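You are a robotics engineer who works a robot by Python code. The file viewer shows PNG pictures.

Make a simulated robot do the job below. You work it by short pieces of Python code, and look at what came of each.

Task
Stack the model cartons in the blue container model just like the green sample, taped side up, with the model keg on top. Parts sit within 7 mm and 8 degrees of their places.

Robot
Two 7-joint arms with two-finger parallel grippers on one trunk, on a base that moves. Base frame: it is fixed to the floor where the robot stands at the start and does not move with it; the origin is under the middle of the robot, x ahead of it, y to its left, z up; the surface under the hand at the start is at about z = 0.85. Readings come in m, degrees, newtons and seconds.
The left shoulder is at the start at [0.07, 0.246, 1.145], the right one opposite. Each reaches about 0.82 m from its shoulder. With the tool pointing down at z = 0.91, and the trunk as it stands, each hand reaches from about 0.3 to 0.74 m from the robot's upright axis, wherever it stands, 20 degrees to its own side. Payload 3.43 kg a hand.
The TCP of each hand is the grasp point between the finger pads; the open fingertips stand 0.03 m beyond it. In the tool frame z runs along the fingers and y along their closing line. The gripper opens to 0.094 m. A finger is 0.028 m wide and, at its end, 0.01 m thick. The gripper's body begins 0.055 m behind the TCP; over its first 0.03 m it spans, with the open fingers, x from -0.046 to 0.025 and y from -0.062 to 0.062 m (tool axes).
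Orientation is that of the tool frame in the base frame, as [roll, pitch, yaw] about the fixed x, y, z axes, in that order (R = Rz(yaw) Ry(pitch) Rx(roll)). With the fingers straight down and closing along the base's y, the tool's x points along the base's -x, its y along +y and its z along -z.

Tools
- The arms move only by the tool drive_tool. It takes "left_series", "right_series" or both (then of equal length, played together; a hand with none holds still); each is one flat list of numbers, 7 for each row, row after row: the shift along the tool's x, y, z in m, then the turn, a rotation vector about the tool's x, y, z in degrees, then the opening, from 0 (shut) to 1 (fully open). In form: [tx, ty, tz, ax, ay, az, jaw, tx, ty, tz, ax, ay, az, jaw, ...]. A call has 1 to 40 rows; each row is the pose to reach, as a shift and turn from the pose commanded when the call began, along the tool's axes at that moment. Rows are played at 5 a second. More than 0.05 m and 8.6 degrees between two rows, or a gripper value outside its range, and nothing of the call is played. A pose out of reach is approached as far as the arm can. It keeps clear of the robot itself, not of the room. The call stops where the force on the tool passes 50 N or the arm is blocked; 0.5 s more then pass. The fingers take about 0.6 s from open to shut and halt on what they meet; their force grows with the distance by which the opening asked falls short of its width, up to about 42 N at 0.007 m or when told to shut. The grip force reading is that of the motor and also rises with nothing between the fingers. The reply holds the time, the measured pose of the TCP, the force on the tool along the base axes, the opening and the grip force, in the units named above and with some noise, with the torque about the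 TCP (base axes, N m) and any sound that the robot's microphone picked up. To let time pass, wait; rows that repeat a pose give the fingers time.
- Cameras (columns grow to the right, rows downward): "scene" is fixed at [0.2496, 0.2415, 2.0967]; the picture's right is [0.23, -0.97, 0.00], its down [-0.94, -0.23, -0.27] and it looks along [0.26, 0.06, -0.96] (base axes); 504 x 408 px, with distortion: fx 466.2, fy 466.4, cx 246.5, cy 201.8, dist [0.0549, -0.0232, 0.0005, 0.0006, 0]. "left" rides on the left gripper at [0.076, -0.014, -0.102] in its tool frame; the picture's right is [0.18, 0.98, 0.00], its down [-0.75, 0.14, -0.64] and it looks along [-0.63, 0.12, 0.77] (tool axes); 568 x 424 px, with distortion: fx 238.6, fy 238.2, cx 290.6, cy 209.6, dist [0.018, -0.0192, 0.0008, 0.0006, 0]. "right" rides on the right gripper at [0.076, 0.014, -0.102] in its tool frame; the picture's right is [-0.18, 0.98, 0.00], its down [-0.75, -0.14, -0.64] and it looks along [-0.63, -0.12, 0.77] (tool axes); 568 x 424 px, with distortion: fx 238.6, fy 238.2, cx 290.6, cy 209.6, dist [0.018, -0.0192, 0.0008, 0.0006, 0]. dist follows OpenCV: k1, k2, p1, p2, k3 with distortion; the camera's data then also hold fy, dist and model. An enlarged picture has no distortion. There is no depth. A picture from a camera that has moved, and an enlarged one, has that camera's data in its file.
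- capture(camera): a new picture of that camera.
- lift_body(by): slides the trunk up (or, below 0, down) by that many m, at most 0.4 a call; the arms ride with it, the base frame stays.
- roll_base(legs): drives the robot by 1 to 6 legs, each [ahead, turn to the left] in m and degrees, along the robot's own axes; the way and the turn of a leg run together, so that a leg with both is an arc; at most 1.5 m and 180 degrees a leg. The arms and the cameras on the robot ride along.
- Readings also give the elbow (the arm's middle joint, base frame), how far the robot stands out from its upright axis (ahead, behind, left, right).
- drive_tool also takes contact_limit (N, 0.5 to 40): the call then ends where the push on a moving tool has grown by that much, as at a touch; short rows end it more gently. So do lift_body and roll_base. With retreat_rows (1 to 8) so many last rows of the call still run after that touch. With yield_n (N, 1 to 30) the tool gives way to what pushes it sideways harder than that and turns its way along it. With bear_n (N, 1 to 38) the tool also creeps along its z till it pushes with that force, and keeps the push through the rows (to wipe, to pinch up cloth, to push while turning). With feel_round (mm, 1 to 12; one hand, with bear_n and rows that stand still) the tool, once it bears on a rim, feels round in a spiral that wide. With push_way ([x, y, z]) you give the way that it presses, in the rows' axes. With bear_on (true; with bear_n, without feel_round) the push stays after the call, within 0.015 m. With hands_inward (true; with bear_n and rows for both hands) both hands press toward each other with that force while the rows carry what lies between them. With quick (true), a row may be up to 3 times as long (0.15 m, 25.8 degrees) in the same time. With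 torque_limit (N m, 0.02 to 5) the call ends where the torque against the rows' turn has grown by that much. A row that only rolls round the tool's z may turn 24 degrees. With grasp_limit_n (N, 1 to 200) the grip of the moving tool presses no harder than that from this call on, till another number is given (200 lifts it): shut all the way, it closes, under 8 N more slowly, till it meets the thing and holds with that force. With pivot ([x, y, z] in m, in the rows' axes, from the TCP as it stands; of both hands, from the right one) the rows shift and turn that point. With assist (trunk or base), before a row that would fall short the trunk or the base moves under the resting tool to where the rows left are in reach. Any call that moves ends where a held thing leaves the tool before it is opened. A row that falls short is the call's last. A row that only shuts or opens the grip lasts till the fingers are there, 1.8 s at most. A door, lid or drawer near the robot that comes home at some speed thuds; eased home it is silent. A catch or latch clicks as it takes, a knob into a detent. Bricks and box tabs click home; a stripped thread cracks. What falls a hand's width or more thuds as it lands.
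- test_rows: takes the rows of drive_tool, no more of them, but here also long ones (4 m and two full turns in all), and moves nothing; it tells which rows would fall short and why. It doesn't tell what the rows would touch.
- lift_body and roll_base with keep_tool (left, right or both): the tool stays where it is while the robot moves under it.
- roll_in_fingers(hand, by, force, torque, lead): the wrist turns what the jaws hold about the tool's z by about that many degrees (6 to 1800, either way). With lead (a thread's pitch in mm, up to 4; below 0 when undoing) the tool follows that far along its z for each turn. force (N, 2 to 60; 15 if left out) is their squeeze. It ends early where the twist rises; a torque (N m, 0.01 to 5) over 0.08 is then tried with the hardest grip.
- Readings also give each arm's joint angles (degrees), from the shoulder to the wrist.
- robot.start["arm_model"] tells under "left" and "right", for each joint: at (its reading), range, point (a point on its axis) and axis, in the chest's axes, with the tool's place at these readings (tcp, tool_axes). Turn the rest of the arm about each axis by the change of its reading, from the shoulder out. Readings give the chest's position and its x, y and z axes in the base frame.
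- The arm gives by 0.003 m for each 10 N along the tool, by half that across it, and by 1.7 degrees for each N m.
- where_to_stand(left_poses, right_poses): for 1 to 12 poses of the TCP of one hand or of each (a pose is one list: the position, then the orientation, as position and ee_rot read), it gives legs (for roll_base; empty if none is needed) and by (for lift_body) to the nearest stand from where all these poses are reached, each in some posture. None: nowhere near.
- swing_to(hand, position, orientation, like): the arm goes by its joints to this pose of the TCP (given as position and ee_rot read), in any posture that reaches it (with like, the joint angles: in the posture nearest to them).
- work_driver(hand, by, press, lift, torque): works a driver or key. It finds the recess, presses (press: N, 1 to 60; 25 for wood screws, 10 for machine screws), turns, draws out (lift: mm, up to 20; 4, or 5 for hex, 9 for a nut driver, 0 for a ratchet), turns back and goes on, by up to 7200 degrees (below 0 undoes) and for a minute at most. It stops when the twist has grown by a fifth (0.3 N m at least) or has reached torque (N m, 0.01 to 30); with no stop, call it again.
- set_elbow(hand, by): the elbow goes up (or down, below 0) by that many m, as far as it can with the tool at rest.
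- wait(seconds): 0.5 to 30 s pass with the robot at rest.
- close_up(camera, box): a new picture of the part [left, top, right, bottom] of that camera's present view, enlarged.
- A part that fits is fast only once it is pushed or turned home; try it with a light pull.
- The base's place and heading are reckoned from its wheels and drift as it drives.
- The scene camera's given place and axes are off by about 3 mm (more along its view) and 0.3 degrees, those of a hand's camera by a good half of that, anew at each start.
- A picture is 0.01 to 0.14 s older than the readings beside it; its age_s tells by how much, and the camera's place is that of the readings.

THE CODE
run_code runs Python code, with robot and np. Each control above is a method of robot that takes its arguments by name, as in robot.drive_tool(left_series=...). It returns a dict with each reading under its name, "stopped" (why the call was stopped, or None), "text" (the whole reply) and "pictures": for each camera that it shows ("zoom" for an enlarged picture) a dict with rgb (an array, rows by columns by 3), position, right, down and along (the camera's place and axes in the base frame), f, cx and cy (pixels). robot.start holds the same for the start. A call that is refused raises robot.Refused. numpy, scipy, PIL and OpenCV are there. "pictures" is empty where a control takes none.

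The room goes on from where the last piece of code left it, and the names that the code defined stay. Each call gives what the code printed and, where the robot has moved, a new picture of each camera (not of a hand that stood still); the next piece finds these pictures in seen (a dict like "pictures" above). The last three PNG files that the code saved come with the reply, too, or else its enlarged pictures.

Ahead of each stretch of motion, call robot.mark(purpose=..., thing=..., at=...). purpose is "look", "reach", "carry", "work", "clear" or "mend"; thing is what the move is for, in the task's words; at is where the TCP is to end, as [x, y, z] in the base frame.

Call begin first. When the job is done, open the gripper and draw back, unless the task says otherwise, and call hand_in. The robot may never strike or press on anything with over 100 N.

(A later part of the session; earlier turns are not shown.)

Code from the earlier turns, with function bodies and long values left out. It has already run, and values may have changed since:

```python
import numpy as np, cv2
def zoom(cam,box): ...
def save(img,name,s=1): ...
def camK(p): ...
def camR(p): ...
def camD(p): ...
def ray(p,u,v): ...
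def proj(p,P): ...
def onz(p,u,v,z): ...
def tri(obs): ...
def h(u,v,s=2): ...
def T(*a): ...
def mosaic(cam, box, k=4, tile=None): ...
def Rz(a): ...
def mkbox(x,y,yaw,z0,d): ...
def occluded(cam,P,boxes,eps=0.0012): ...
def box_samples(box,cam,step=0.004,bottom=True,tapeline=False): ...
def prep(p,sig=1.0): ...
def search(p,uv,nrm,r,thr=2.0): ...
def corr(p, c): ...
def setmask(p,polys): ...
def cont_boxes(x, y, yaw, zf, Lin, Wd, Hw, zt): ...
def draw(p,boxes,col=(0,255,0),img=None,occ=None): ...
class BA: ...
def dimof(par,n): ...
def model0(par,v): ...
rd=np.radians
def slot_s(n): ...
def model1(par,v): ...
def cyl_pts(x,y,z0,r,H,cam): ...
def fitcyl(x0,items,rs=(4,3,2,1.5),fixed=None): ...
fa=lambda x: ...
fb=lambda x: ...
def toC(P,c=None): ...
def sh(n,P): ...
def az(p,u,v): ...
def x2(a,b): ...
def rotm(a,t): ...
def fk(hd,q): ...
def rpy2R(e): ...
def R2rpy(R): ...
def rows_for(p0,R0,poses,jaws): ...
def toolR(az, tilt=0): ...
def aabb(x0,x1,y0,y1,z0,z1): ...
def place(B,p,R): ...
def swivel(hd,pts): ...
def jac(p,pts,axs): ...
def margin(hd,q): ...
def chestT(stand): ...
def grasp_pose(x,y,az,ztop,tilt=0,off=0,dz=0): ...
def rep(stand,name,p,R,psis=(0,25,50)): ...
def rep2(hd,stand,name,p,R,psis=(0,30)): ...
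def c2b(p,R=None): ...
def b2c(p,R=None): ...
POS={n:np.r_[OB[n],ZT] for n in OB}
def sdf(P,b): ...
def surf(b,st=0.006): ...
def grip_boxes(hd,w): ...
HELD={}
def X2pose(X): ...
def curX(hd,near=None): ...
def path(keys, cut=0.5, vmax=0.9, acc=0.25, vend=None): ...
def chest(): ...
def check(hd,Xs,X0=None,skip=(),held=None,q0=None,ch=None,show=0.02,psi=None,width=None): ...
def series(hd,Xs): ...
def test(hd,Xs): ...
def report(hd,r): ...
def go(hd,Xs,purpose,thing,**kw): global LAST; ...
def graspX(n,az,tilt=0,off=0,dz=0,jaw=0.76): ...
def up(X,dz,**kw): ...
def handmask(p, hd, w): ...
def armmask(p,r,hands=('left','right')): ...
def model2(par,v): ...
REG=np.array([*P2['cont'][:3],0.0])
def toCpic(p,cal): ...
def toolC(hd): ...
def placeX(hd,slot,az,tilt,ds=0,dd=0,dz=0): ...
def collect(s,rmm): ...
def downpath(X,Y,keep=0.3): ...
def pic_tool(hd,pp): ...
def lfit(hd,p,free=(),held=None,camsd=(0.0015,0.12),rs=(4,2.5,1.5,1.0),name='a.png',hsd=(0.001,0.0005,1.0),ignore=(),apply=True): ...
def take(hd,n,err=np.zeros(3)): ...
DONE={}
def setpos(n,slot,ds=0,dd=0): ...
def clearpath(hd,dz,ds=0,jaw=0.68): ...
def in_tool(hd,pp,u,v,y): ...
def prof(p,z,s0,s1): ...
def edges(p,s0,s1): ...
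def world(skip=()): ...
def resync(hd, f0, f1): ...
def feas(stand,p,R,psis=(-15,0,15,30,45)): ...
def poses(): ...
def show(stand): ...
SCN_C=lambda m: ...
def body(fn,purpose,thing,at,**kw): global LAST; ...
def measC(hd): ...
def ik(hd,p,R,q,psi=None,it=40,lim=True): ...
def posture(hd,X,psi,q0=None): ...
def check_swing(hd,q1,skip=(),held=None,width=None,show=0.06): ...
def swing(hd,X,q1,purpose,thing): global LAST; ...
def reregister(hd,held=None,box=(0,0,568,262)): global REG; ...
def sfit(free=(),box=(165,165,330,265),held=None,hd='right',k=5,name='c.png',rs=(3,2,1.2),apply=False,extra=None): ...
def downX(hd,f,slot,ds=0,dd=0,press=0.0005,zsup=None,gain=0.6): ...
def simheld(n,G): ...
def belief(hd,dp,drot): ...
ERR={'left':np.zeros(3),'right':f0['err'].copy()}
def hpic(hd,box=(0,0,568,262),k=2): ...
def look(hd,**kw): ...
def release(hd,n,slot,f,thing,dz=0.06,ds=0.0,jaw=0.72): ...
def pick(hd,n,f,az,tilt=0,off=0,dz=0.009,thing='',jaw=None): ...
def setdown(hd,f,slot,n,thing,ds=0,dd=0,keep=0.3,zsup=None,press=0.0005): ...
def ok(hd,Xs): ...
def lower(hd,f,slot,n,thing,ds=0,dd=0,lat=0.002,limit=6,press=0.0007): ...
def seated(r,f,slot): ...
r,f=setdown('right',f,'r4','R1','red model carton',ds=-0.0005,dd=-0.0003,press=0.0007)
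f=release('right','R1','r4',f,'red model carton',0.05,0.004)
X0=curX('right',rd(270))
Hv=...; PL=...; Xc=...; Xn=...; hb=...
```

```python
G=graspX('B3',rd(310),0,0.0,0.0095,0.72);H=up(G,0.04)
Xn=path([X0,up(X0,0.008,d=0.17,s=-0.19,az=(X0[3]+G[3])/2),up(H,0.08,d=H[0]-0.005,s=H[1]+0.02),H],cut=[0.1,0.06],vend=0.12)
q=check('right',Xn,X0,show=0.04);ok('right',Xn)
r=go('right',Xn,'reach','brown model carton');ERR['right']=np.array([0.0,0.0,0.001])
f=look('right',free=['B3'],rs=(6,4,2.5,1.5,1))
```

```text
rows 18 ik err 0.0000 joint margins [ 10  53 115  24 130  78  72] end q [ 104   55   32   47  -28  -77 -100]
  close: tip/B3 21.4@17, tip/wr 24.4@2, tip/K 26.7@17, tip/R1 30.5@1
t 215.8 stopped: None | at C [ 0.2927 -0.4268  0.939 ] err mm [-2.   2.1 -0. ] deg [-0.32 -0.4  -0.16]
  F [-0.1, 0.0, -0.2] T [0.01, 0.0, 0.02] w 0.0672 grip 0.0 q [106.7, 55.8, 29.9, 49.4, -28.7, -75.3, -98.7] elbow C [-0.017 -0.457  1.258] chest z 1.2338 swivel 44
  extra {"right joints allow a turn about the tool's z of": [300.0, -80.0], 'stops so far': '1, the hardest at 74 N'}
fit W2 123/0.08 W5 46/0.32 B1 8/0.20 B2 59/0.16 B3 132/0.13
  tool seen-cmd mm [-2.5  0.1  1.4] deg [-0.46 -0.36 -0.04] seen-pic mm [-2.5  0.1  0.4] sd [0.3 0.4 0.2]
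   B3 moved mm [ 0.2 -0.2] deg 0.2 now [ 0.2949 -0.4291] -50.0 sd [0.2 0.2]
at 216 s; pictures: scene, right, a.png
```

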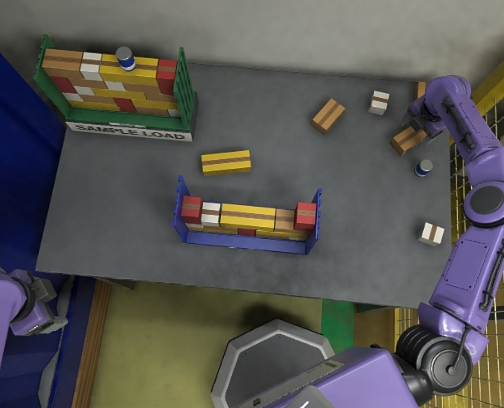

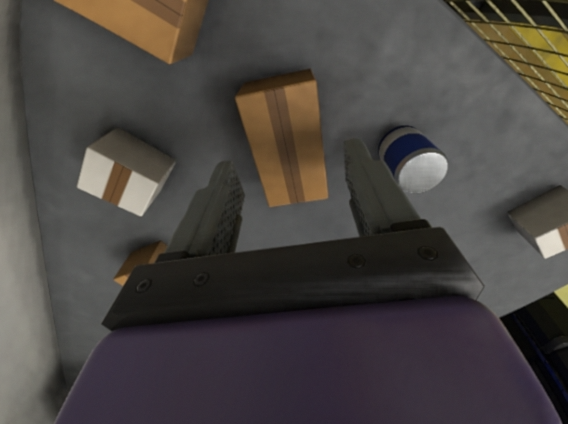

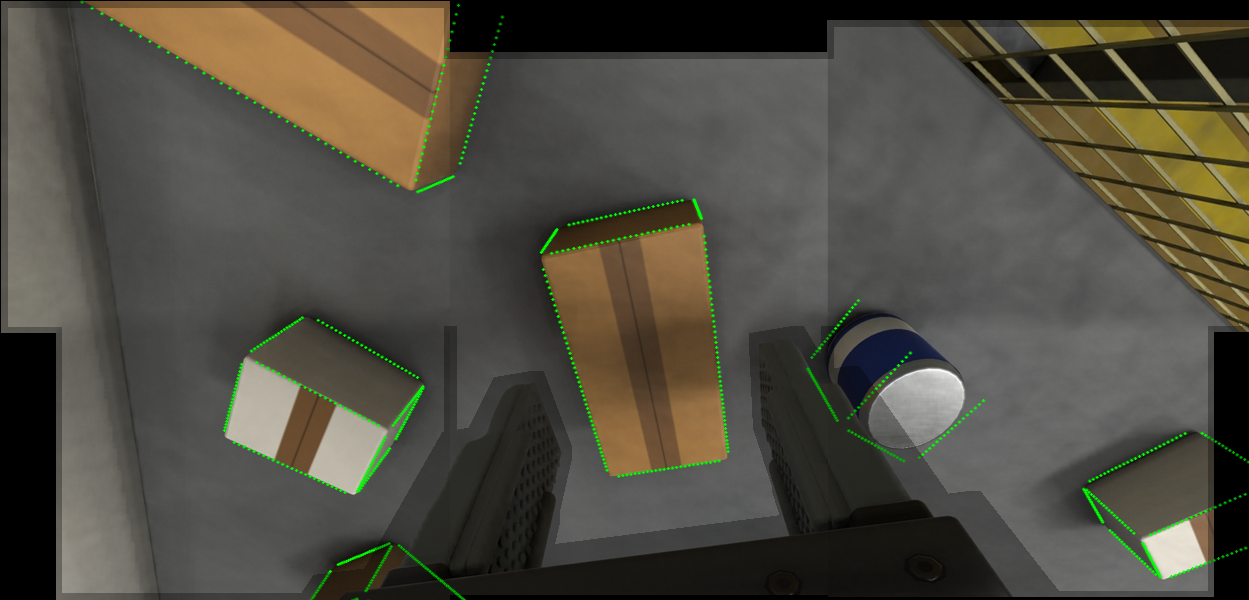

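```python
import inspect
print(curX('right',rd(310)))
print({k:np.round(v,4) for k,v in POS.items()})
print(DONE)
print(ERR, REG)
print(f.keys() if isinstance(f,dict) else type(f))
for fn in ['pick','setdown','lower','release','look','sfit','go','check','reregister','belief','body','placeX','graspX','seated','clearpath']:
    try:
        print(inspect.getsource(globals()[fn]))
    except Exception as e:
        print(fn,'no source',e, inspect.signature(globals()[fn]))
```

```text
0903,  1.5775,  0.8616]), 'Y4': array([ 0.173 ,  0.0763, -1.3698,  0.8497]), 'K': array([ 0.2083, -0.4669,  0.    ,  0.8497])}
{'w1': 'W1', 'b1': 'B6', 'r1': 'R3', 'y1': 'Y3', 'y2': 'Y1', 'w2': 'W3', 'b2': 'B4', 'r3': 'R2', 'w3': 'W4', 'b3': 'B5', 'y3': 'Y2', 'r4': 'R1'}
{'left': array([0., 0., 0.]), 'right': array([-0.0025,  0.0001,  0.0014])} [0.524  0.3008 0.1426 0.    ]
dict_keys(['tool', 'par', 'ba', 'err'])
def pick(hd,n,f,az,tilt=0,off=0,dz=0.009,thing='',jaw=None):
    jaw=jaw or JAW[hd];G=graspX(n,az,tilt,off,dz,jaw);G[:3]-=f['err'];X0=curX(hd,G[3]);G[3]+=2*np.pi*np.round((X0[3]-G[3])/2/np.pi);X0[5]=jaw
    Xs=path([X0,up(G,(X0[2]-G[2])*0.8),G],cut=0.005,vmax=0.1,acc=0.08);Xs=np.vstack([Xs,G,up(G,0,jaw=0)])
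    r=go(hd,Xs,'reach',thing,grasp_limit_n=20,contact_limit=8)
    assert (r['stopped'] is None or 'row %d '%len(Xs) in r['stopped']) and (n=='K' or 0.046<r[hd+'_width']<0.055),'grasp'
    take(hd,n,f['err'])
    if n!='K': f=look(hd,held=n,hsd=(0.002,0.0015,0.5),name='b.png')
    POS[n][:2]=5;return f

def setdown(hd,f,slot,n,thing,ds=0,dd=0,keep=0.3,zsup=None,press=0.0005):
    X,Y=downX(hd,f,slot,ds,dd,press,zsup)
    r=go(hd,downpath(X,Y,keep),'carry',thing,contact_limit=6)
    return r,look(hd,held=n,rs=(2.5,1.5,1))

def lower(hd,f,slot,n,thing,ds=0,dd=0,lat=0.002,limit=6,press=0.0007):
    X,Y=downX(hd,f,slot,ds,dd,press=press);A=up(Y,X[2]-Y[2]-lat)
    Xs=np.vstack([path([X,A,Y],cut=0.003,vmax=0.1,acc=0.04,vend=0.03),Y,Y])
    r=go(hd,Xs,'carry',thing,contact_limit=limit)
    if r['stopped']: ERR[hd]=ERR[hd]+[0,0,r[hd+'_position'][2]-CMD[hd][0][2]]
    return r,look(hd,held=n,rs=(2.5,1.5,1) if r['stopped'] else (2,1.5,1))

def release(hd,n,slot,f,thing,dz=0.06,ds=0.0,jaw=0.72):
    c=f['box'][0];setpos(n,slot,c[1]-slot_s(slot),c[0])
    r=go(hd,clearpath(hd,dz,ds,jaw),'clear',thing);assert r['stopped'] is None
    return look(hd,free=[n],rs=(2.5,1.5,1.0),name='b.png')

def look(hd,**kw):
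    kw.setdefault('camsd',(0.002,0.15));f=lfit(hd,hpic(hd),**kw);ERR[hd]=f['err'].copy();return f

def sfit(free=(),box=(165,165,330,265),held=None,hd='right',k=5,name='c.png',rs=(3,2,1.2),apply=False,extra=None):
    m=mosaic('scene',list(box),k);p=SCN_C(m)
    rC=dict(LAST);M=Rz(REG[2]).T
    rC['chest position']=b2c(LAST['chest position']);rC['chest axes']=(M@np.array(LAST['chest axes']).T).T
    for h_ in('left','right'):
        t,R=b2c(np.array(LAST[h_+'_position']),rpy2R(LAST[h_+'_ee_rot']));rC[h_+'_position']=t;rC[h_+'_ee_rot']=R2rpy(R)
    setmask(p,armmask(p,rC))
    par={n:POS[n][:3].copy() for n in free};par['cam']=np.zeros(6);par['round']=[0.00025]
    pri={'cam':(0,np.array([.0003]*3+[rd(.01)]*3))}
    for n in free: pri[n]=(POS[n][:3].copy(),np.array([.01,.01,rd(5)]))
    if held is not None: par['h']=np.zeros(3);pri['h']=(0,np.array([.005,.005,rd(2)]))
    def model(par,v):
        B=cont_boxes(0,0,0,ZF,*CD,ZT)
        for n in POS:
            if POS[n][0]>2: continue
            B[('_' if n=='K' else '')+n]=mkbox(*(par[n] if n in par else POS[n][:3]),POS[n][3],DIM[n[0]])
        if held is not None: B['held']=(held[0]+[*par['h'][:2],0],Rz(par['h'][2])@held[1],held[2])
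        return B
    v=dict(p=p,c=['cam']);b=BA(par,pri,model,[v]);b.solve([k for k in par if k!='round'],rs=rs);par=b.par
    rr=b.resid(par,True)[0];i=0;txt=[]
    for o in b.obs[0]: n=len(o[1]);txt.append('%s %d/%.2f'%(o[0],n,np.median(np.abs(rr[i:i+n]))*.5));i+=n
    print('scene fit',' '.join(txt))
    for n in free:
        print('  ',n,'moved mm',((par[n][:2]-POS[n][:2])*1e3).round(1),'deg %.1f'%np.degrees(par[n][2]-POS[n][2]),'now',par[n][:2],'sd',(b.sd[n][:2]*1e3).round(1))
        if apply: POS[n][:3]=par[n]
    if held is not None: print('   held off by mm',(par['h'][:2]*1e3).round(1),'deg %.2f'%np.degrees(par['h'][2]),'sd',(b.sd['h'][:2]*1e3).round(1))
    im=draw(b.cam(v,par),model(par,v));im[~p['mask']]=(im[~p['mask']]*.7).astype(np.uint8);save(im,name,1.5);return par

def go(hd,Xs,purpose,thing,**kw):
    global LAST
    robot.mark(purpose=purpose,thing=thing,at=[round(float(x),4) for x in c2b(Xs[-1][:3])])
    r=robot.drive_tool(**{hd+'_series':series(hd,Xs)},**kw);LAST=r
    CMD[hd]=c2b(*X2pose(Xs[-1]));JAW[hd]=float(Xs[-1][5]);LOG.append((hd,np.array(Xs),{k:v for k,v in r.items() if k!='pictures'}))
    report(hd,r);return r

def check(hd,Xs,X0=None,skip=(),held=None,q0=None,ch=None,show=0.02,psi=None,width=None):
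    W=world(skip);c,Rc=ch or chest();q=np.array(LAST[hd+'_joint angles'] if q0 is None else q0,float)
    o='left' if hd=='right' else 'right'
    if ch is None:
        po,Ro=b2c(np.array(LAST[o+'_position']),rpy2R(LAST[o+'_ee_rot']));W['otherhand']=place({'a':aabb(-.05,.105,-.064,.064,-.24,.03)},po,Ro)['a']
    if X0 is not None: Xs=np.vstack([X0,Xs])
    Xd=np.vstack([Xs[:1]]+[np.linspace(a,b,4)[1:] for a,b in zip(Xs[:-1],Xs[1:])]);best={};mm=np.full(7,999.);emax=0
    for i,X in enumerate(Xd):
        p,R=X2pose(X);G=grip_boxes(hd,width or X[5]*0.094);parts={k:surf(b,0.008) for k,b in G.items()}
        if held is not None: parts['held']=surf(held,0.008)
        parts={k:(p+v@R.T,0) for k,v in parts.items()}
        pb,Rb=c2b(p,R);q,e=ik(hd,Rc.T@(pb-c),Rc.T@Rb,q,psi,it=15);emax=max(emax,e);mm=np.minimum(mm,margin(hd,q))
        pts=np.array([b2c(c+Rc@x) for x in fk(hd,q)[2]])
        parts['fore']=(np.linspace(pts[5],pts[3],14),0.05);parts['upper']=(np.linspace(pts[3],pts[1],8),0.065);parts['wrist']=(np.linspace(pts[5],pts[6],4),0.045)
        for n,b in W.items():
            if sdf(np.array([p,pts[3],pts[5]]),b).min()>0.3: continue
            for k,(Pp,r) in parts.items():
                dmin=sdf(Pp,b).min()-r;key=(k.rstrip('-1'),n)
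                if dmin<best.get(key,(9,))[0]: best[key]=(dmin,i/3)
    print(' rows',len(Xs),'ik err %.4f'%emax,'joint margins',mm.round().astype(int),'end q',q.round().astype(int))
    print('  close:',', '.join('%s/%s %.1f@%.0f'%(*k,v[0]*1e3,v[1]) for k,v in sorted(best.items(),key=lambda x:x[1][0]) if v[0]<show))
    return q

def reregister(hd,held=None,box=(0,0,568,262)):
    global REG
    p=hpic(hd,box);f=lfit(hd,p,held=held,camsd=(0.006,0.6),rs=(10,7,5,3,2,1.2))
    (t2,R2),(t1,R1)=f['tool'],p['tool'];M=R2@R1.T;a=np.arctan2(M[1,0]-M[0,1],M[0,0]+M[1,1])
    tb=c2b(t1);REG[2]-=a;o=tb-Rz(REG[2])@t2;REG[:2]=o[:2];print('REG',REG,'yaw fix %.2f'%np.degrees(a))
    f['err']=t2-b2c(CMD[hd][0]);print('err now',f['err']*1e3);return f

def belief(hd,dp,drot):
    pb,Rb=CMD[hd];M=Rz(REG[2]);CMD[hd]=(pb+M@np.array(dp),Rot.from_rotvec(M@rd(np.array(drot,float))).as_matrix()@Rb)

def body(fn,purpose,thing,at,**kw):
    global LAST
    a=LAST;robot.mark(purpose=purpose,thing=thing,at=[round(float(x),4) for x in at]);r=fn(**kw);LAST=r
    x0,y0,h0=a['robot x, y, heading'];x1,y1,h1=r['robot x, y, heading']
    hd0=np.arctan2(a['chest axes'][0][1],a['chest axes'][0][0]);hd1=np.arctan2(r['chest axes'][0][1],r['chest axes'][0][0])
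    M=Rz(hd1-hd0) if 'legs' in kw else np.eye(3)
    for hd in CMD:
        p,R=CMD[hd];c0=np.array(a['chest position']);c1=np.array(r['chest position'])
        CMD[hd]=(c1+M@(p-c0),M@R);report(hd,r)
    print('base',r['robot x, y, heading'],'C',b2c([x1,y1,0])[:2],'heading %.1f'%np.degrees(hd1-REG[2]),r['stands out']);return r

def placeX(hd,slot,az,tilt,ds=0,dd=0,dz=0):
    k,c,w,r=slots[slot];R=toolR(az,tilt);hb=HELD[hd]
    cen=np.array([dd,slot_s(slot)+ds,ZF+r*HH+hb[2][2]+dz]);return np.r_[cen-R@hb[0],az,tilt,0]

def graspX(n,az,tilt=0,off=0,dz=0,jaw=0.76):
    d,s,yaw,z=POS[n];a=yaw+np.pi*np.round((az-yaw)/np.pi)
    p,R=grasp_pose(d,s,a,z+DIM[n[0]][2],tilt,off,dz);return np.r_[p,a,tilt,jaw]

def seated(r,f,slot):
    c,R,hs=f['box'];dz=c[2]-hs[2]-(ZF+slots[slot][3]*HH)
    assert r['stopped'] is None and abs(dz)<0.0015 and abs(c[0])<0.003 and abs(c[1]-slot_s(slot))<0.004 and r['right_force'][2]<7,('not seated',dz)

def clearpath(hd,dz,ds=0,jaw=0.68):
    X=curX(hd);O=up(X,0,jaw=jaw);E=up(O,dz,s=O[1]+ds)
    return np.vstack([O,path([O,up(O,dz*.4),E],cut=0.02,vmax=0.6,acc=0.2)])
at 216 s; pictures: none, as the robot has not moved
```

```python
f=pick('right','B3',f,rd(310),0,0.0,0.0095,'brown model carton')
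hb=HELD['right'];X0=curX('right',rd(310));PL=placeX('right','b4b',rd(270),0);Hv=up(PL,0.011,s=PL[1]+0.007)
Xc=path([X0,up(X0,0.14),np.r_[0.17,-0.1,1.11,rd(280),0,0],up(Hv,0.05,s=Hv[1]+0.025),Hv],cut=[0.06,0.1,0.04],vend=0.1)
check('right',Xc,X0,held=hb,width=.05,show=0.04);ok('right',Xc)
print(hb,PL)
```

```text
t 219.8 stopped: None | at C [ 0.2978 -0.4273  0.8985] err mm [0.4 1.8 0.9] deg [-0.31 -0.26 -0.14]
  F [0.2, -0.3, 0.0] T [0.0, -0.01, 0.0] w 0.0493 grip 20.6 q [96.4, 52.4, 32.7, 41.8, -24.3, -72.2, -103.8] elbow C [-0.011 -0.438  1.23 ] chest z 1.2338 swivel 39
  extra {'left_mean force': [-0.13, -0.03, 0.18], 'right_mean force': [-0.18, 0.2, -0.07], "right joints allow a turn about the tool's z of": [300.0, -70.0], 'stops so far': '1, the hardest at 74 N'}
fit W2 69/0.17 W5 16/0.19 B2 58/0.11 held 72/0.19
  tool seen-cmd mm [-1.6 -0.6  1.5] deg [-0.29 -0.16 -0.01] seen-pic mm [ 0.9 -0.7  0.1] sd [0.4 0.4 0.2]
   held delta mm [-1.1  0.4 -0.3] deg [ 0.07  0.58 -0.04] | centre [ 0.2955 -0.4289] underside 0.8495 yaw -50.08 up [ 0.16 -0.2 ]
 rows 23 ik err 0.0000 joint margins [ 25  38 113  33 134  77  67] end q [143  15  26 111 -24 -54  -2]
  close: held/table -2.2@0, held/R1 8.7@22, held/B5 10.5@22, held/Y2 10.9@22, tip/table 17.9@0, fin/K 29.3@0, tip/B5 30.6@22, tip/Y2 30.6@22, held/B2 34.7@0, tip/K 35.3@0, fin/R1 36.3@22, tip/R1 37.4@15
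(array([-0.0011, -0.0004,  0.0297]), array([[ 0.9999,  0.0007,  0.0102],
       [ 0.0007, -1.    ,  0.0013],
       [ 0.0102, -0.0013, -0.9999]]), array([0.044 , 0.025 , 0.0199])) [-0.0004 -0.0686  1.0306  4.7124  0.      0.    ]
at 220 s; pictures: scene, right, b.png
```

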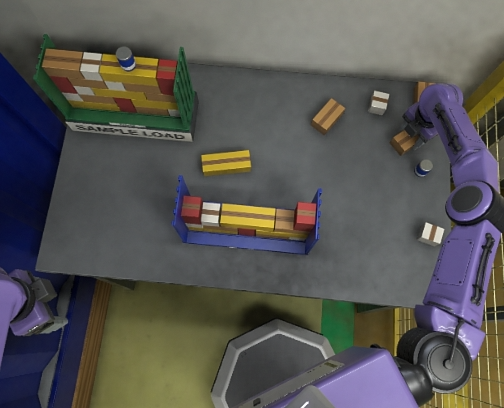

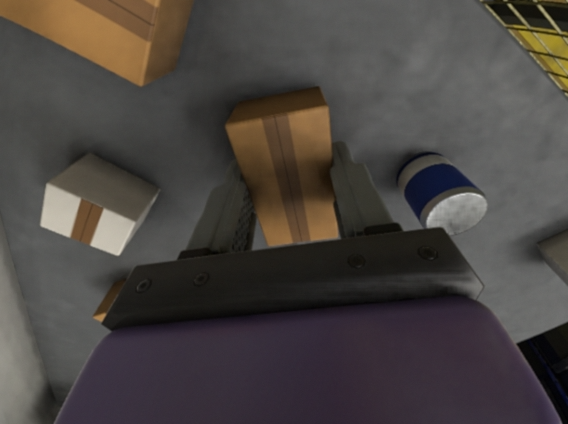

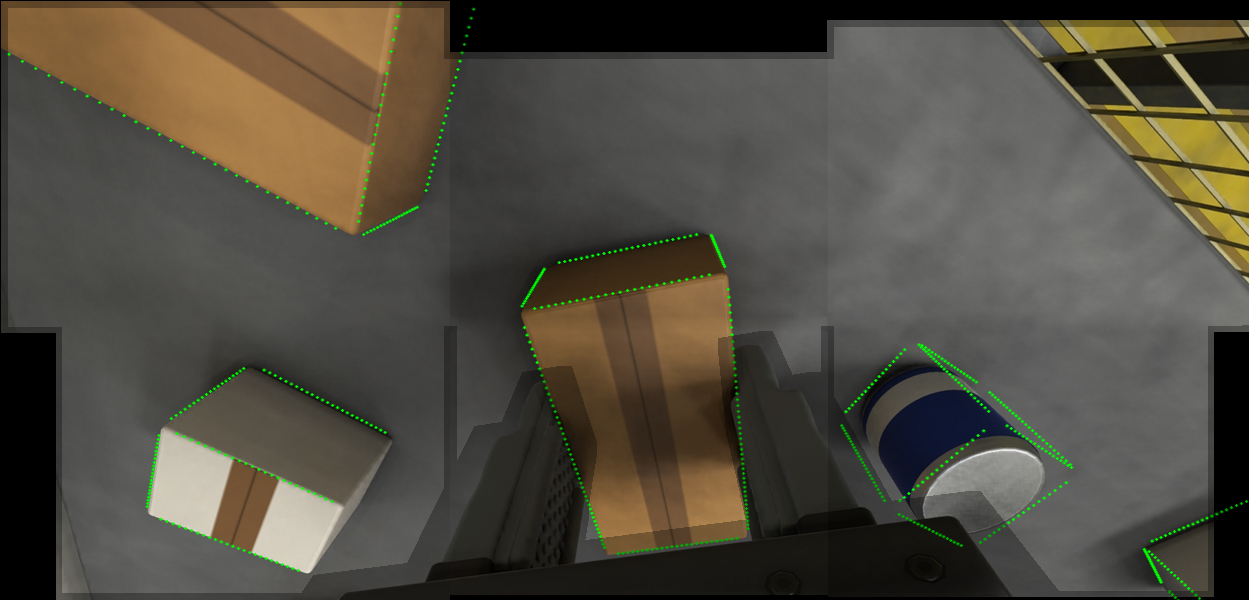

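```python
r=go('right',Xc,'carry','brown model carton');ERR['right']=np.array([-0.0015,0.0012,-0.0008])
f=look('right',held='B3',rs=(3,2,1.5,1));sp=sfit([],held=f['box'])
```

```text
t 224.7 stopped: None | at C [-0.0017 -0.0586  1.0414] err mm [-1.3  3.  -0.2] deg [-0.2  -0.2  -0.07]
  F [-0.4, -0.2, -0.7] T [-0.01, -0.01, 0.01] w 0.0493 grip 19.9 q [142.3, 16.7, 28.0, 110.8, -26.7, -55.6, 0.7] elbow C [-0.084 -0.309  1.44 ] chest z 1.2336 swivel 29
  extra {"right joints allow a turn about the tool's z of": [150.0, -210.0], 'stops so far': '1, the hardest at 74 N'}
fit wr 26/0.12 fl 25/0.16 R1 39/0.20 B1 10/0.10 Y4 54/0.19 held 13/0.20
  tool seen-cmd mm [-1.3  1.2 -0.7] deg [-0.08 -0.16  0.12] seen-pic mm [0.2 0.  0.1] sd [0.2 0.2 0.2]
   held delta mm [-0.   0.1  0.2] deg [ 0.12 -0.25 -0.48] | centre [-0.0011 -0.0593] underside 0.9915 yaw -90.40 up [-0.35 -0.26]
scene fit wl 102/0.26 wr 54/0.22 fl 12/0.46 W1 4/0.51 W3 19/0.21 W4 66/0.08 R1 52/0.34 R2 72/0.18 R3 14/0.64 B4 41/0.22 B5 25/0.24 B6 10/0.21 Y1 65/0.23 Y2 68/0.21 Y3 15/0.27 Y4 79/0.31 held 30/0.23
   held off by mm [ 0.1 -0.1] deg 0.12 sd [0.3 0.3]
at 225 s; pictures: scene, right, a.png, c.png
```

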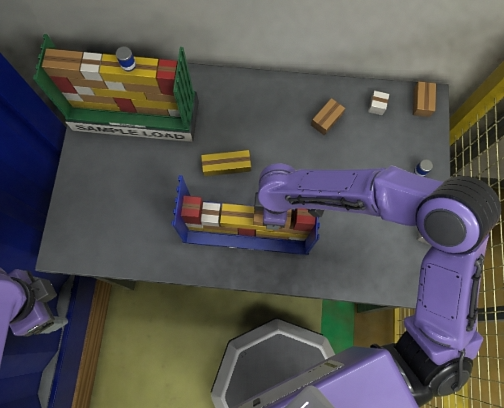

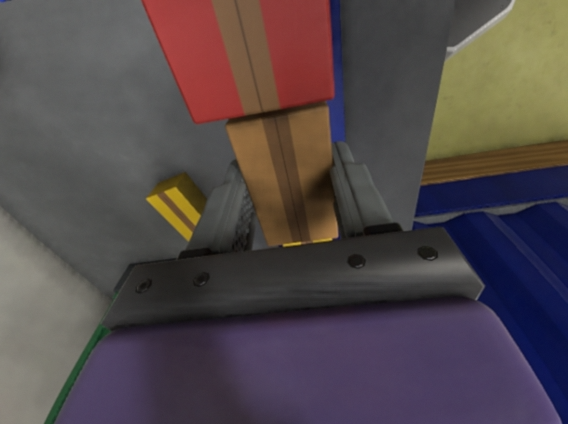

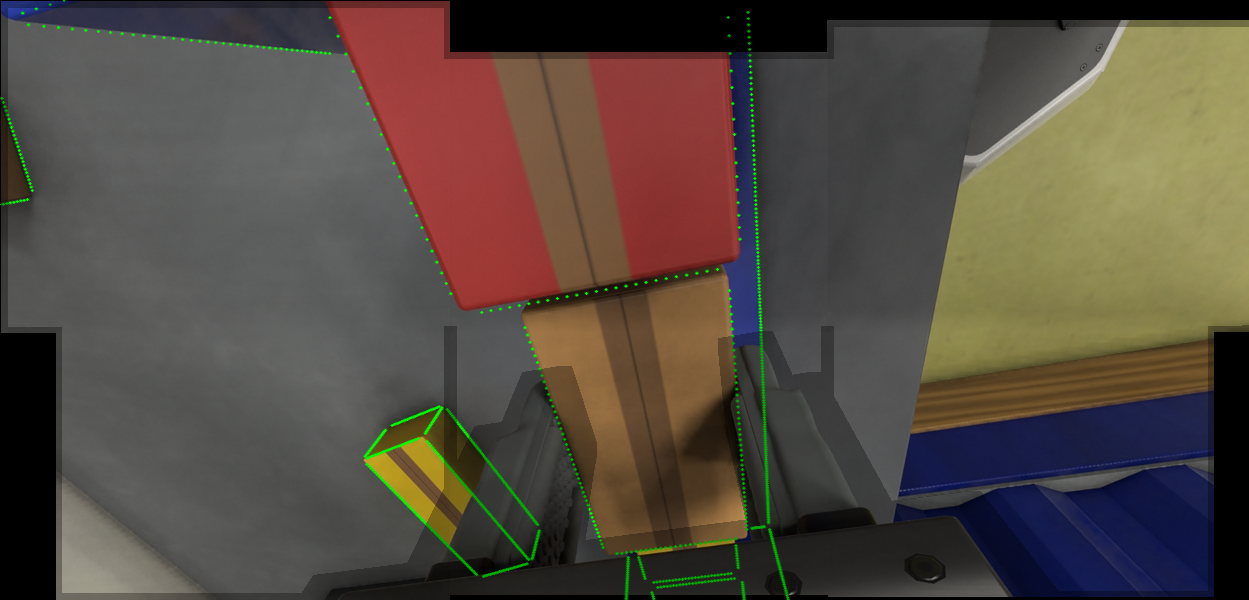

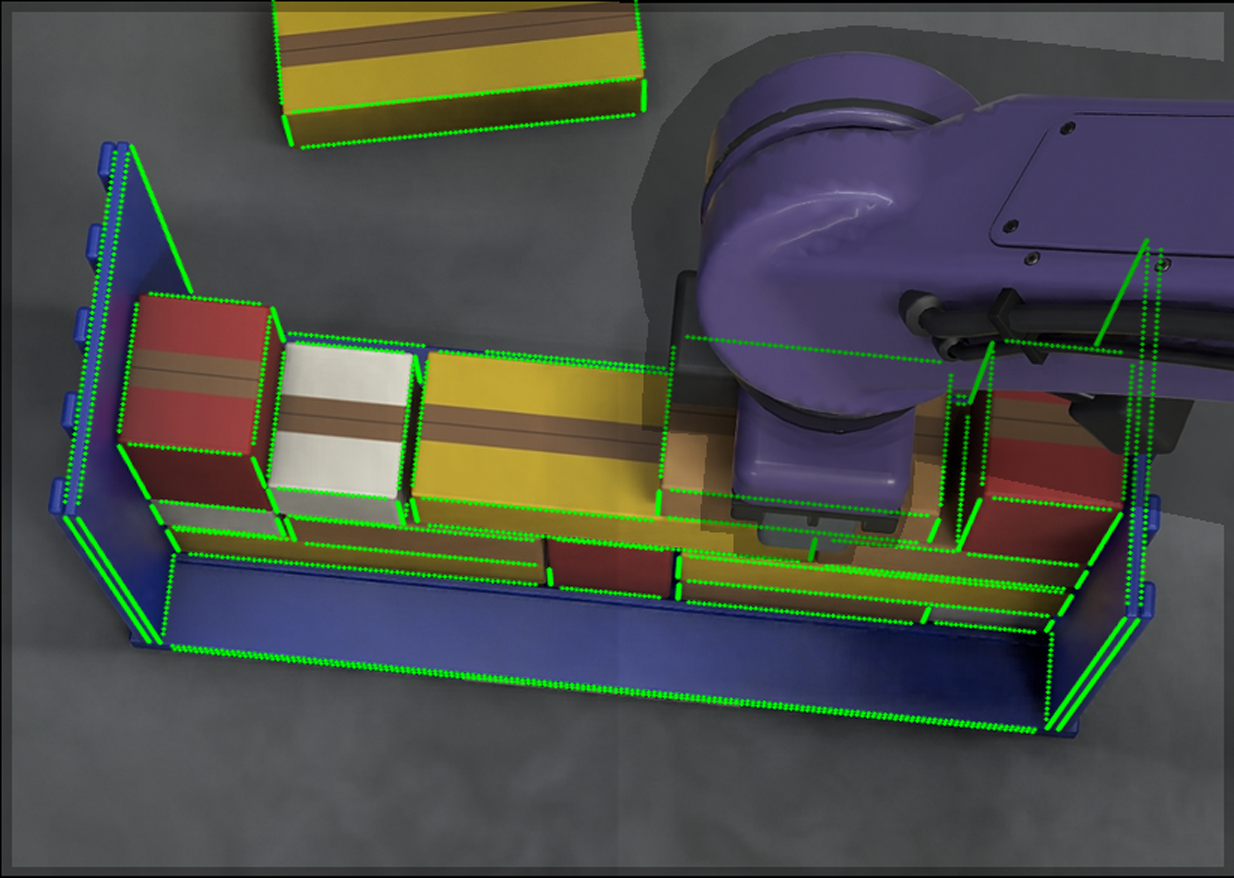

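```python
r,f=setdown('right',f,'b4b','B3','brown model carton',ds=-0.0008,dd=-0.0003,press=0.0007)
seated(r,f,'b4b')
print('seated')
```

```text
shift mm [  0.8  -8.9 -11.2] turn [ 0.24 -0.15]
t 226.4 stopped: None | at C [-0.0009 -0.0674  1.0308] err mm [-1.4  3.1  0.4] deg [-0.15 -0.2  -0.31]
  F [0.3, 0.1, 0.7] T [-0.08, -0.01, -0.03] w 0.0493 grip 20.7 q [141.8, 17.0, 26.6, 112.0, -28.5, -53.5, 0.1] elbow C [-0.084 -0.31   1.439] chest z 1.2336 swivel 29
  extra {'left_mean force': [-0.03, 0.23, -0.23], 'right_mean force': [0.18, -0.21, -0.54], "right joints allow a turn about the tool's z of": [150.0, -210.0], 'stops so far': '1, the hardest at 74 N'}
fit wr 38/0.21 R1 41/0.31 B1 9/0.07 Y4 50/0.21 held 5/0.02
  tool seen-cmd mm [-1.5  1.1  0.2] deg [ 0.03 -0.06 -0.08] seen-pic mm [-0.2 -0.1  0.8] sd [0.2 0.3 0.3]
   held delta mm [-0.   0.1  0. ] deg [-0.02  0.01 -0.03] | centre [-0.0004 -0.0683] underside 0.9811 yaw -90.38 up [-0.23 -0.22]
seated
at 226 s; pictures: scene, right, a.png
```

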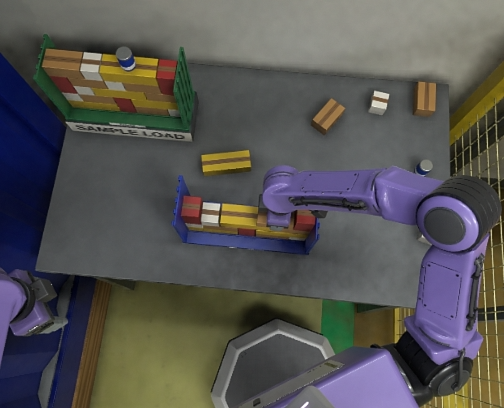

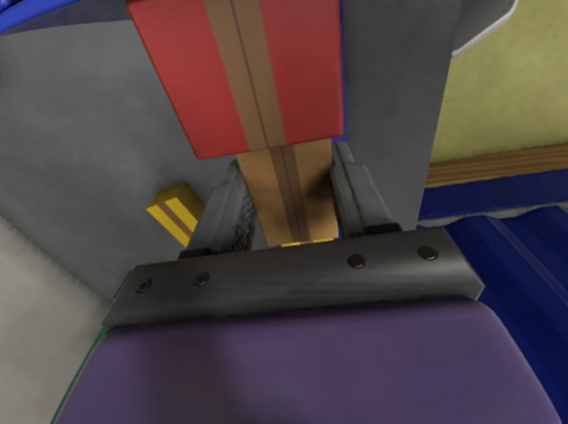

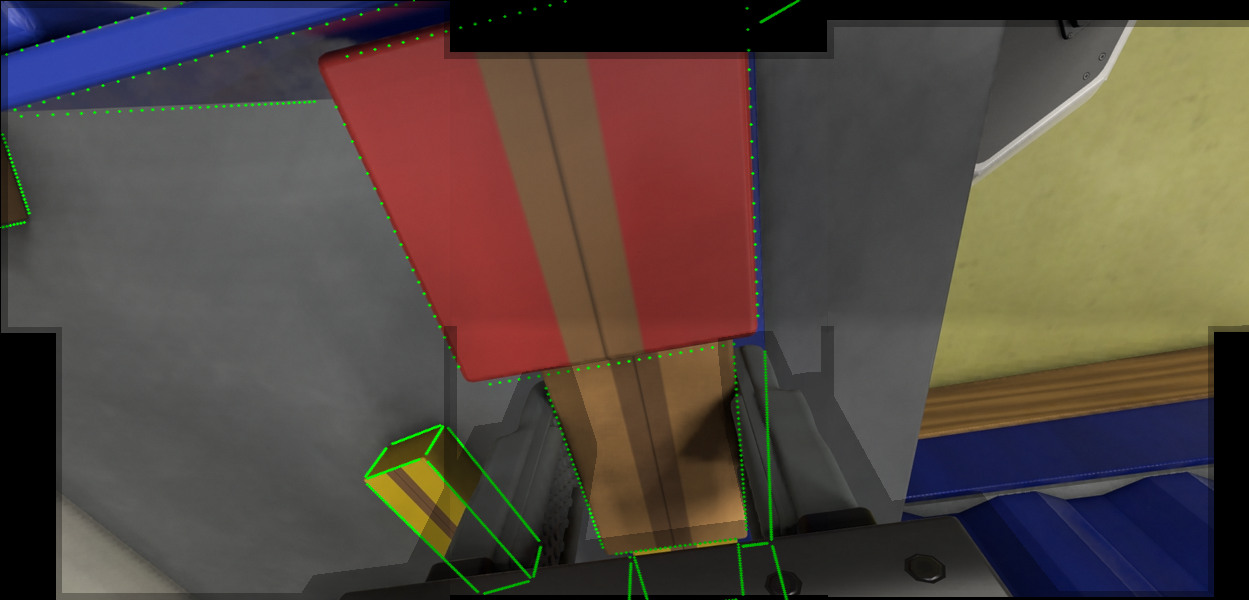

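```python
X=curX('right',rd(270));Xr=clearpath('right',0.055,0.0,0.72);X1=Xr[-1]
setpos('B3','b4b',f['box'][0][1]-slot_s('b4b'),f['box'][0][0])
q1=check('right',Xr,X,show=0.03)
for az,tilt in((165,0),(165,10),(345,0),(345,-10)):
    G=graspX('W5',rd(az),rd(tilt),0,0.0095,0.72);H=up(G,0.04)
    mid=np.r_[0.14,-0.16,1.12,(X1[3]*.75+G[3]*.25),0,0.72];mid2=np.r_[0.13,-0.36,1.0,(X1[3]*.25+G[3]*.75),G[4]*.6,0.72]
    Xs=path([X1,up(X1,0.04,d=0.03),mid,mid2,up(H,0.02),H],cut=[0.03,0.08,0.08,0.02],vend=0.1)
    print(az,tilt);q=check('right',Xs,X1,q0=q1,show=0.05)
    check('right',path([H,G]),H,q0=q,show=0.05)
```

```text
 rows 7 ik err 0.0230 joint margins [ 17   0 120  28  38 102   0] end q [149  19  27 112 126  62 145]
  close: tip/B3 -19.5@0, fin/R1 1.2@1, tip/R1 7.1@1, fin/B3 9.6@0, tip/B5 19.4@0, tip/Y2 19.4@0, body/R1 24.7@0, lump/R1 28.0@1
165 0
 rows 41 ik err 0.0000 joint margins [ 0 42 97 21 31 86 10] end q [ 168   41  -50  122  132   27 -161]
  close: upper/fence 5.5@26, fore/fence 20.5@26, tip/W5 21.4@40, tip/wr 22.6@8, tip/R1 28.9@1, tip/B3 35.5@0, fin/R1 37.6@0, fin/wr 49.5@17
 rows 5 ik err 0.0000 joint margins [  2  64  97  22  32 137  11] end q [ 159   46  -46  119  131   21 -156]
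  close: tip/W5 8.8@2, fin/W5 13.0@4, tip/table 19.3@4, fin/table 49.3@4
165 10
 rows 41 ik err 0.0000 joint margins [ 0 42 95 14 38 85 27] end q [ 165   36  -51  129  112    9 -131]
  close: upper/fence 13.1@28, tip/W5 19.6@40, tip/wr 22.6@8, fore/fence 28.1@28, tip/R1 28.9@1, tip/B3 35.5@0, fin/R1 37.6@0, fin/W5 47.6@40, fin/wr 49.7@17
 rows 5 ik err 0.0000 joint margins [  5  58  96  15  47 155  41] end q [ 148   35  -45  126  117   -5 -123]
  close: tip/W5 8.8@2, fin/W5 11.2@4, tip/table 17.3@4, fin/table 46.6@4
345 0
 rows 64 ik err 0.2088 joint margins [ 0 23 99  8 38 83  0] end q [ 158   34  -48  122   -8  -22 -172]
  close: upper/fence 1.7@40, fore/fence 16.7@40, tip/W5 21.4@63, tip/wr 24.4@11, tip/R1 28.9@1, tip/B3 35.5@0, fin/R1 37.6@0, fin/wr 39.3@21
 rows 5 ik err 0.0000 joint margins [ 12  57  99  22 154 142   0] end q [ 151   40  -44  119  -10  -16 -172]
  close: tip/W5 8.8@2, fin/W5 13.0@4, tip/table 19.3@4, fin/table 49.3@4
345 -10
 rows 64 ik err 0.1726 joint margins [ 0 15 97 11 38 71  0] end q [ 159   32  -50  129  -17   -4 -172]
  close: upper/fence -9.9@40, fore/fence 5.1@40, tip/W5 19.6@63, tip/wr 24.4@11, tip/R1 28.9@1, tip/B3 35.5@0, fin/R1 37.6@0, fin/wr 39.1@21, fin/W5 47.6@63
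 rows 5 ik err 0.0000 joint margins [ 11  55  97  15 145 160   0] end q [ 151   37  -46  126  -19    2 -172]
  close: tip/W5 8.8@2, fin/W5 11.2@4, tip/table 17.3@4, fin/table 46.6@4
at 226 s; pictures: none, as the robot has not moved
```

```python
X=curX('right',rd(270));Xr=clearpath('right',0.055,0.0,0.72);Xr[:,3]+=2*np.pi*np.round((X[3]-Xr[0,3])/2/np.pi);X1=Xr[-1]
q1=check('right',Xr,X,show=0.03,skip=['B3'])
for az,tilt in((165,0),(165,10),(345,0),(345,-10),(345,10)):
    G=graspX('W5',rd(az),rd(tilt),0,0.0095,0.72);H=up(G,0.04)
    mid=np.r_[0.14,-0.16,1.11,(X1[3]*.75+G[3]*.25),0,0.72];mid2=np.r_[0.15,-0.36,0.97,(X1[3]*.25+G[3]*.75),G[4]*.6,0.72]
    Xs=path([X1,up(X1,0.035,d=0.03),mid,mid2,up(H,0.01,d=H[0]+.03),H],cut=[0.03,0.08,0.08,0.02],vend=0.1)
    print(az,tilt);q=check('right',Xs,X1,q0=q1,show=0.05)
    check('right',path([H,G]),H,q0=q,show=0.05)
```

```text
rows 7 ik err 0.0000 joint margins [ 22  41 119  32 135 101 172] end q [148  20  28 112 -22 -63   0]
  close: tip/Y2 19.4@0, tip/B5 19.4@0, fin/R1 27.3@0, tip/R1 28.7@1
165 0
 rows 23 ik err 0.0000 joint margins [  6  43  98  22 138  93 146] end q [164  39 -49 122 -26 -24  24]
  close: tip/wr 18.5@6, tip/W5 21.4@22, tip/R1 26.2@4, fin/wr 32.6@7, tip/B3 35.5@0, fin/R1 37.6@0
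 rows 5 ik err 0.0000 joint margins [  6  62  98  22 135 140 147] end q [156  43 -45 119 -29 -18  25]
  close: tip/W5 8.8@2, fin/W5 13.0@4, tip/table 19.3@4, fin/table 49.3@4
165 10
 rows 23 ik err 0.0000 joint margins [  9  43  97  15 129  93 145] end q [161  33 -50 129 -35  -5  25]
  close: tip/wr 18.6@6, tip/W5 19.6@22, tip/R1 26.1@4, fin/wr 32.5@7, tip/B3 35.5@0, fin/R1 37.6@0, fin/W5 47.6@22
 rows 5 ik err 0.0000 joint margins [  9  56  97  15 129 159 147] end q [150  37 -46 126 -35   3  24]
  close: tip/W5 8.8@2, fin/W5 11.2@4, tip/table 17.3@4, fin/table 46.6@4
345 0
 rows 21 ik err 0.0000 joint margins [  0  43  97  22 103  79  28] end q [ 170   42  -50  122  -39  -28 -144]
  close: upper/fence -21.4@11, fore/fence -6.4@11, tip/wr 13.7@5, tip/W5 21.4@20, tip/R1 26.2@4, fin/wr 34.5@6, tip/B3 35.5@0, fin/R1 37.6@0
 rows 5 ik err 0.0000 joint margins [  0  65  97  22 121 136  28] end q [ 161   47  -46  119  -43  -22 -142]
  close: tip/W5 8.8@2, fin/W5 13.0@4, tip/table 19.3@4, upper/fence 48.6@1, fin/table 49.3@4
345 -10
 rows 21 ik err 0.0000 joint margins [ 0 43 96 15 97 85 47] end q [ 166   37  -51  129  -67  -10 -123]
  close: upper/fence -17.1@11, fore/fence -2.1@11, tip/wr 13.7@5, tip/W5 19.6@20, tip/R1 26.2@4, fin/wr 34.4@6, tip/B3 35.5@0, fin/R1 37.6@0, fin/W5 47.6@20
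 rows 5 ik err 0.0000 joint margins [  4  57  96  15  94 154  49] end q [ 147   34  -45  126  -69    6 -121]
  close: tip/W5 8.8@2, fin/W5 11.2@4, tip/table 17.3@4, fin/table 46.6@4
345 10
 rows 21 ik err 0.0000 joint margins [  0  43 100  30 110  74  27] end q [ 170   48  -47  114  -28  -45 -145]
  close: upper/fence -27.0@12, fore/fence -12.0@12, tip/wr 13.6@5, tip/W5 19.6@20, tip/R1 26.2@4, fin/wr 34.7@6, tip/B3 35.5@0, fin/R1 37.6@0, fin/W5 47.6@20
 rows 5 ik err 0.0000 joint margins [  0  71 100  30 131 119  27] end q [ 163   53  -44  111  -33  -41 -144]
  close: tip/W5 8.8@2, fin/W5 11.2@4, tip/table 17.3@4, upper/fence 27.1@4, fore/fence 42.1@4, fin/table 46.6@4
at 226 s; pictures: none, as the robot has not moved
```

```python
f=release('right','B3','b4b',f,'brown model carton',0.055,0.0)
print(POS['B3'],f['par']['B3'])
X1=curX('right',rd(270))
G=graspX('W5',rd(165),0,0,0.0095,0.72);H=up(G,0.04)
mid=np.r_[0.155,-0.15,1.115,(X1[3]*.75+G[3]*.25),0,0.72];mid2=np.r_[0.15,-0.35,0.975,(X1[3]*.25+G[3]*.75),0,0.72]
Xs=path([X1,up(X1,0.035,d=0.04),mid,mid2,up(H,0.01,d=H[0]+.03),H],cut=[0.03,0.08,0.08,0.02],vend=0.1)
q=check('right',Xs,X1,show=0.09);ok('right',Xs)
```

```text
t 228.4 stopped: None | at C [ 0.     -0.0685  1.084 ] err mm [-0.4  2.  -1.4] deg [-0.15 -0.2  -0.31]
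  F [-0.1, -0.2, -0.3] T [0.03, 0.04, 0.0] w 0.0674 grip 0.1 q [148.0, 19.9, 28.9, 111.6, -22.5, -62.8, 0.8] elbow C [-0.099 -0.334  1.457] chest z 1.2337 swivel 31
  extra {"right joints allow a turn about the tool's z of": [160.0, -240.0], 'stops so far': '1, the hardest at 74 N'}
fit wl 15/0.26 fl 55/0.23 R1 45/0.14 B1 44/0.34 B3 68/0.06 Y2 20/0.24 Y4 40/0.34
  tool seen-cmd mm [-1.2  1.3 -1. ] deg [-0.15 -0.12 -0.01] seen-pic mm [ 0.3  0.2 -1.2] sd [0.2 0.3 0.2]
   B3 moved mm [-0.4  0.6] deg -0.1 now [-0.0008 -0.0677] 89.9 sd [0.2 0.3]
[-0.0008 -0.0677  1.5698  0.981 ] [-0.0008 -0.0677  1.5698]
 rows 23 ik err 0.0000 joint margins [  6  43  98  22 137  90 145] end q [164  39 -49 122 -27 -24  25]
  close: tip/W5 21.4@22, tip/R1 28.8@1, tip/wr 34.2@6, tip/B3 35.4@0, fin/R1 37.6@0, fin/wr 44.6@8, fin/W5 50.3@22, tip/table 59.3@22, fin/B3 65.0@0, tip/K 67.6@14, upper/fence 71.1@20, tip/B5 74.8@0, tip/Y2 74.9@0, body/wr 75.2@9, body/fence 76.3@20, fin/fence 76.4@20, fore/fence 79.5@20, body/R1 81.7@0, tip/fence 82.6@20, wrist/fence 84.5@22, fin/K 86.8@14, flange/fence 87.9@20, fin/table 89.3@22
at 228 s; pictures: scene, right, b.png
```

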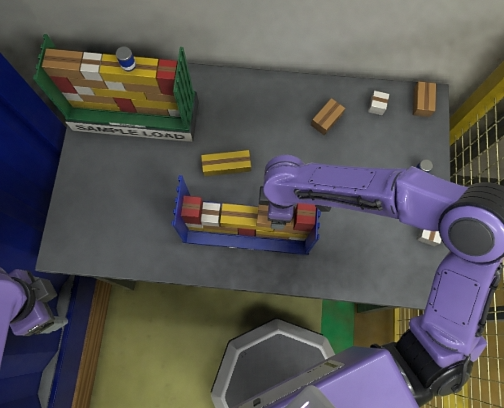

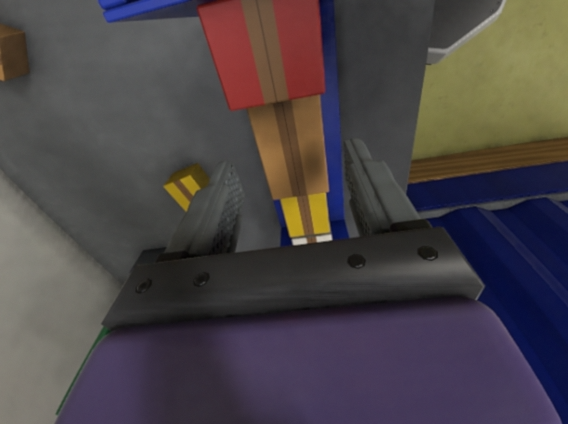

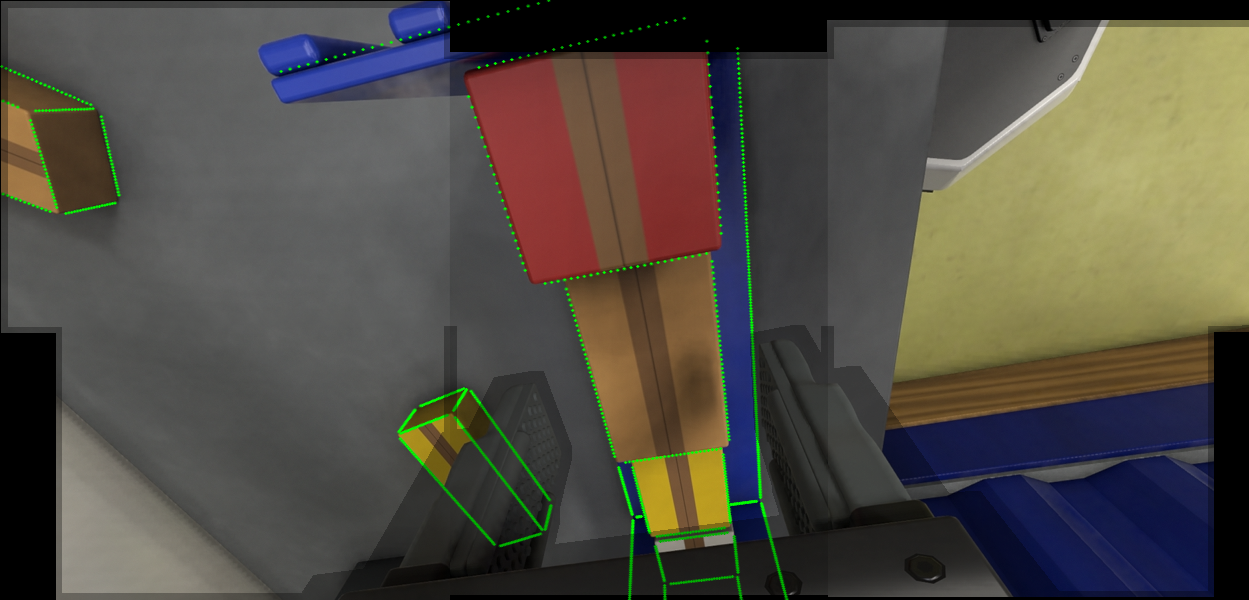

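```python
r=go('right',Xs,'reach','white model carton');ERR['right']=np.array([-0.002,0.0,0.001])
f=look('right',free=['W5'],rs=(5,3,2,1.2))
```

```text
t 233.2 stopped: None | at C [ 0.0237 -0.4834  0.9394] err mm [-0.5  2.1  0.4] deg [-0.01 -0.41 -0.16]
  F [0.1, 1.0, -0.4] T [0.01, 0.0, 0.0] w 0.0674 grip 0.0 q [163.1, 37.3, -48.5, 123.0, -23.4, -22.4, 21.9] elbow C [-0.116 -0.469  1.437] chest z 1.2334 swivel 10
  extra {"right joints allow a turn about the tool's z of": [220.0, -210.0], 'stops so far': '1, the hardest at 74 N'}
fit W5 101/0.12
  tool seen-cmd mm [-2.   0.   0.9] deg [ 0.09 -0.47 -0.25] seen-pic mm [ 0.   0.  -0.1] sd [2.  1.5 1.3]
   W5 moved mm [-2.6  0.9] deg -0.3 now [ 0.0216 -0.4846] -15.7 sd [2. 2.]
at 233 s; pictures: scene, right, a.png
```

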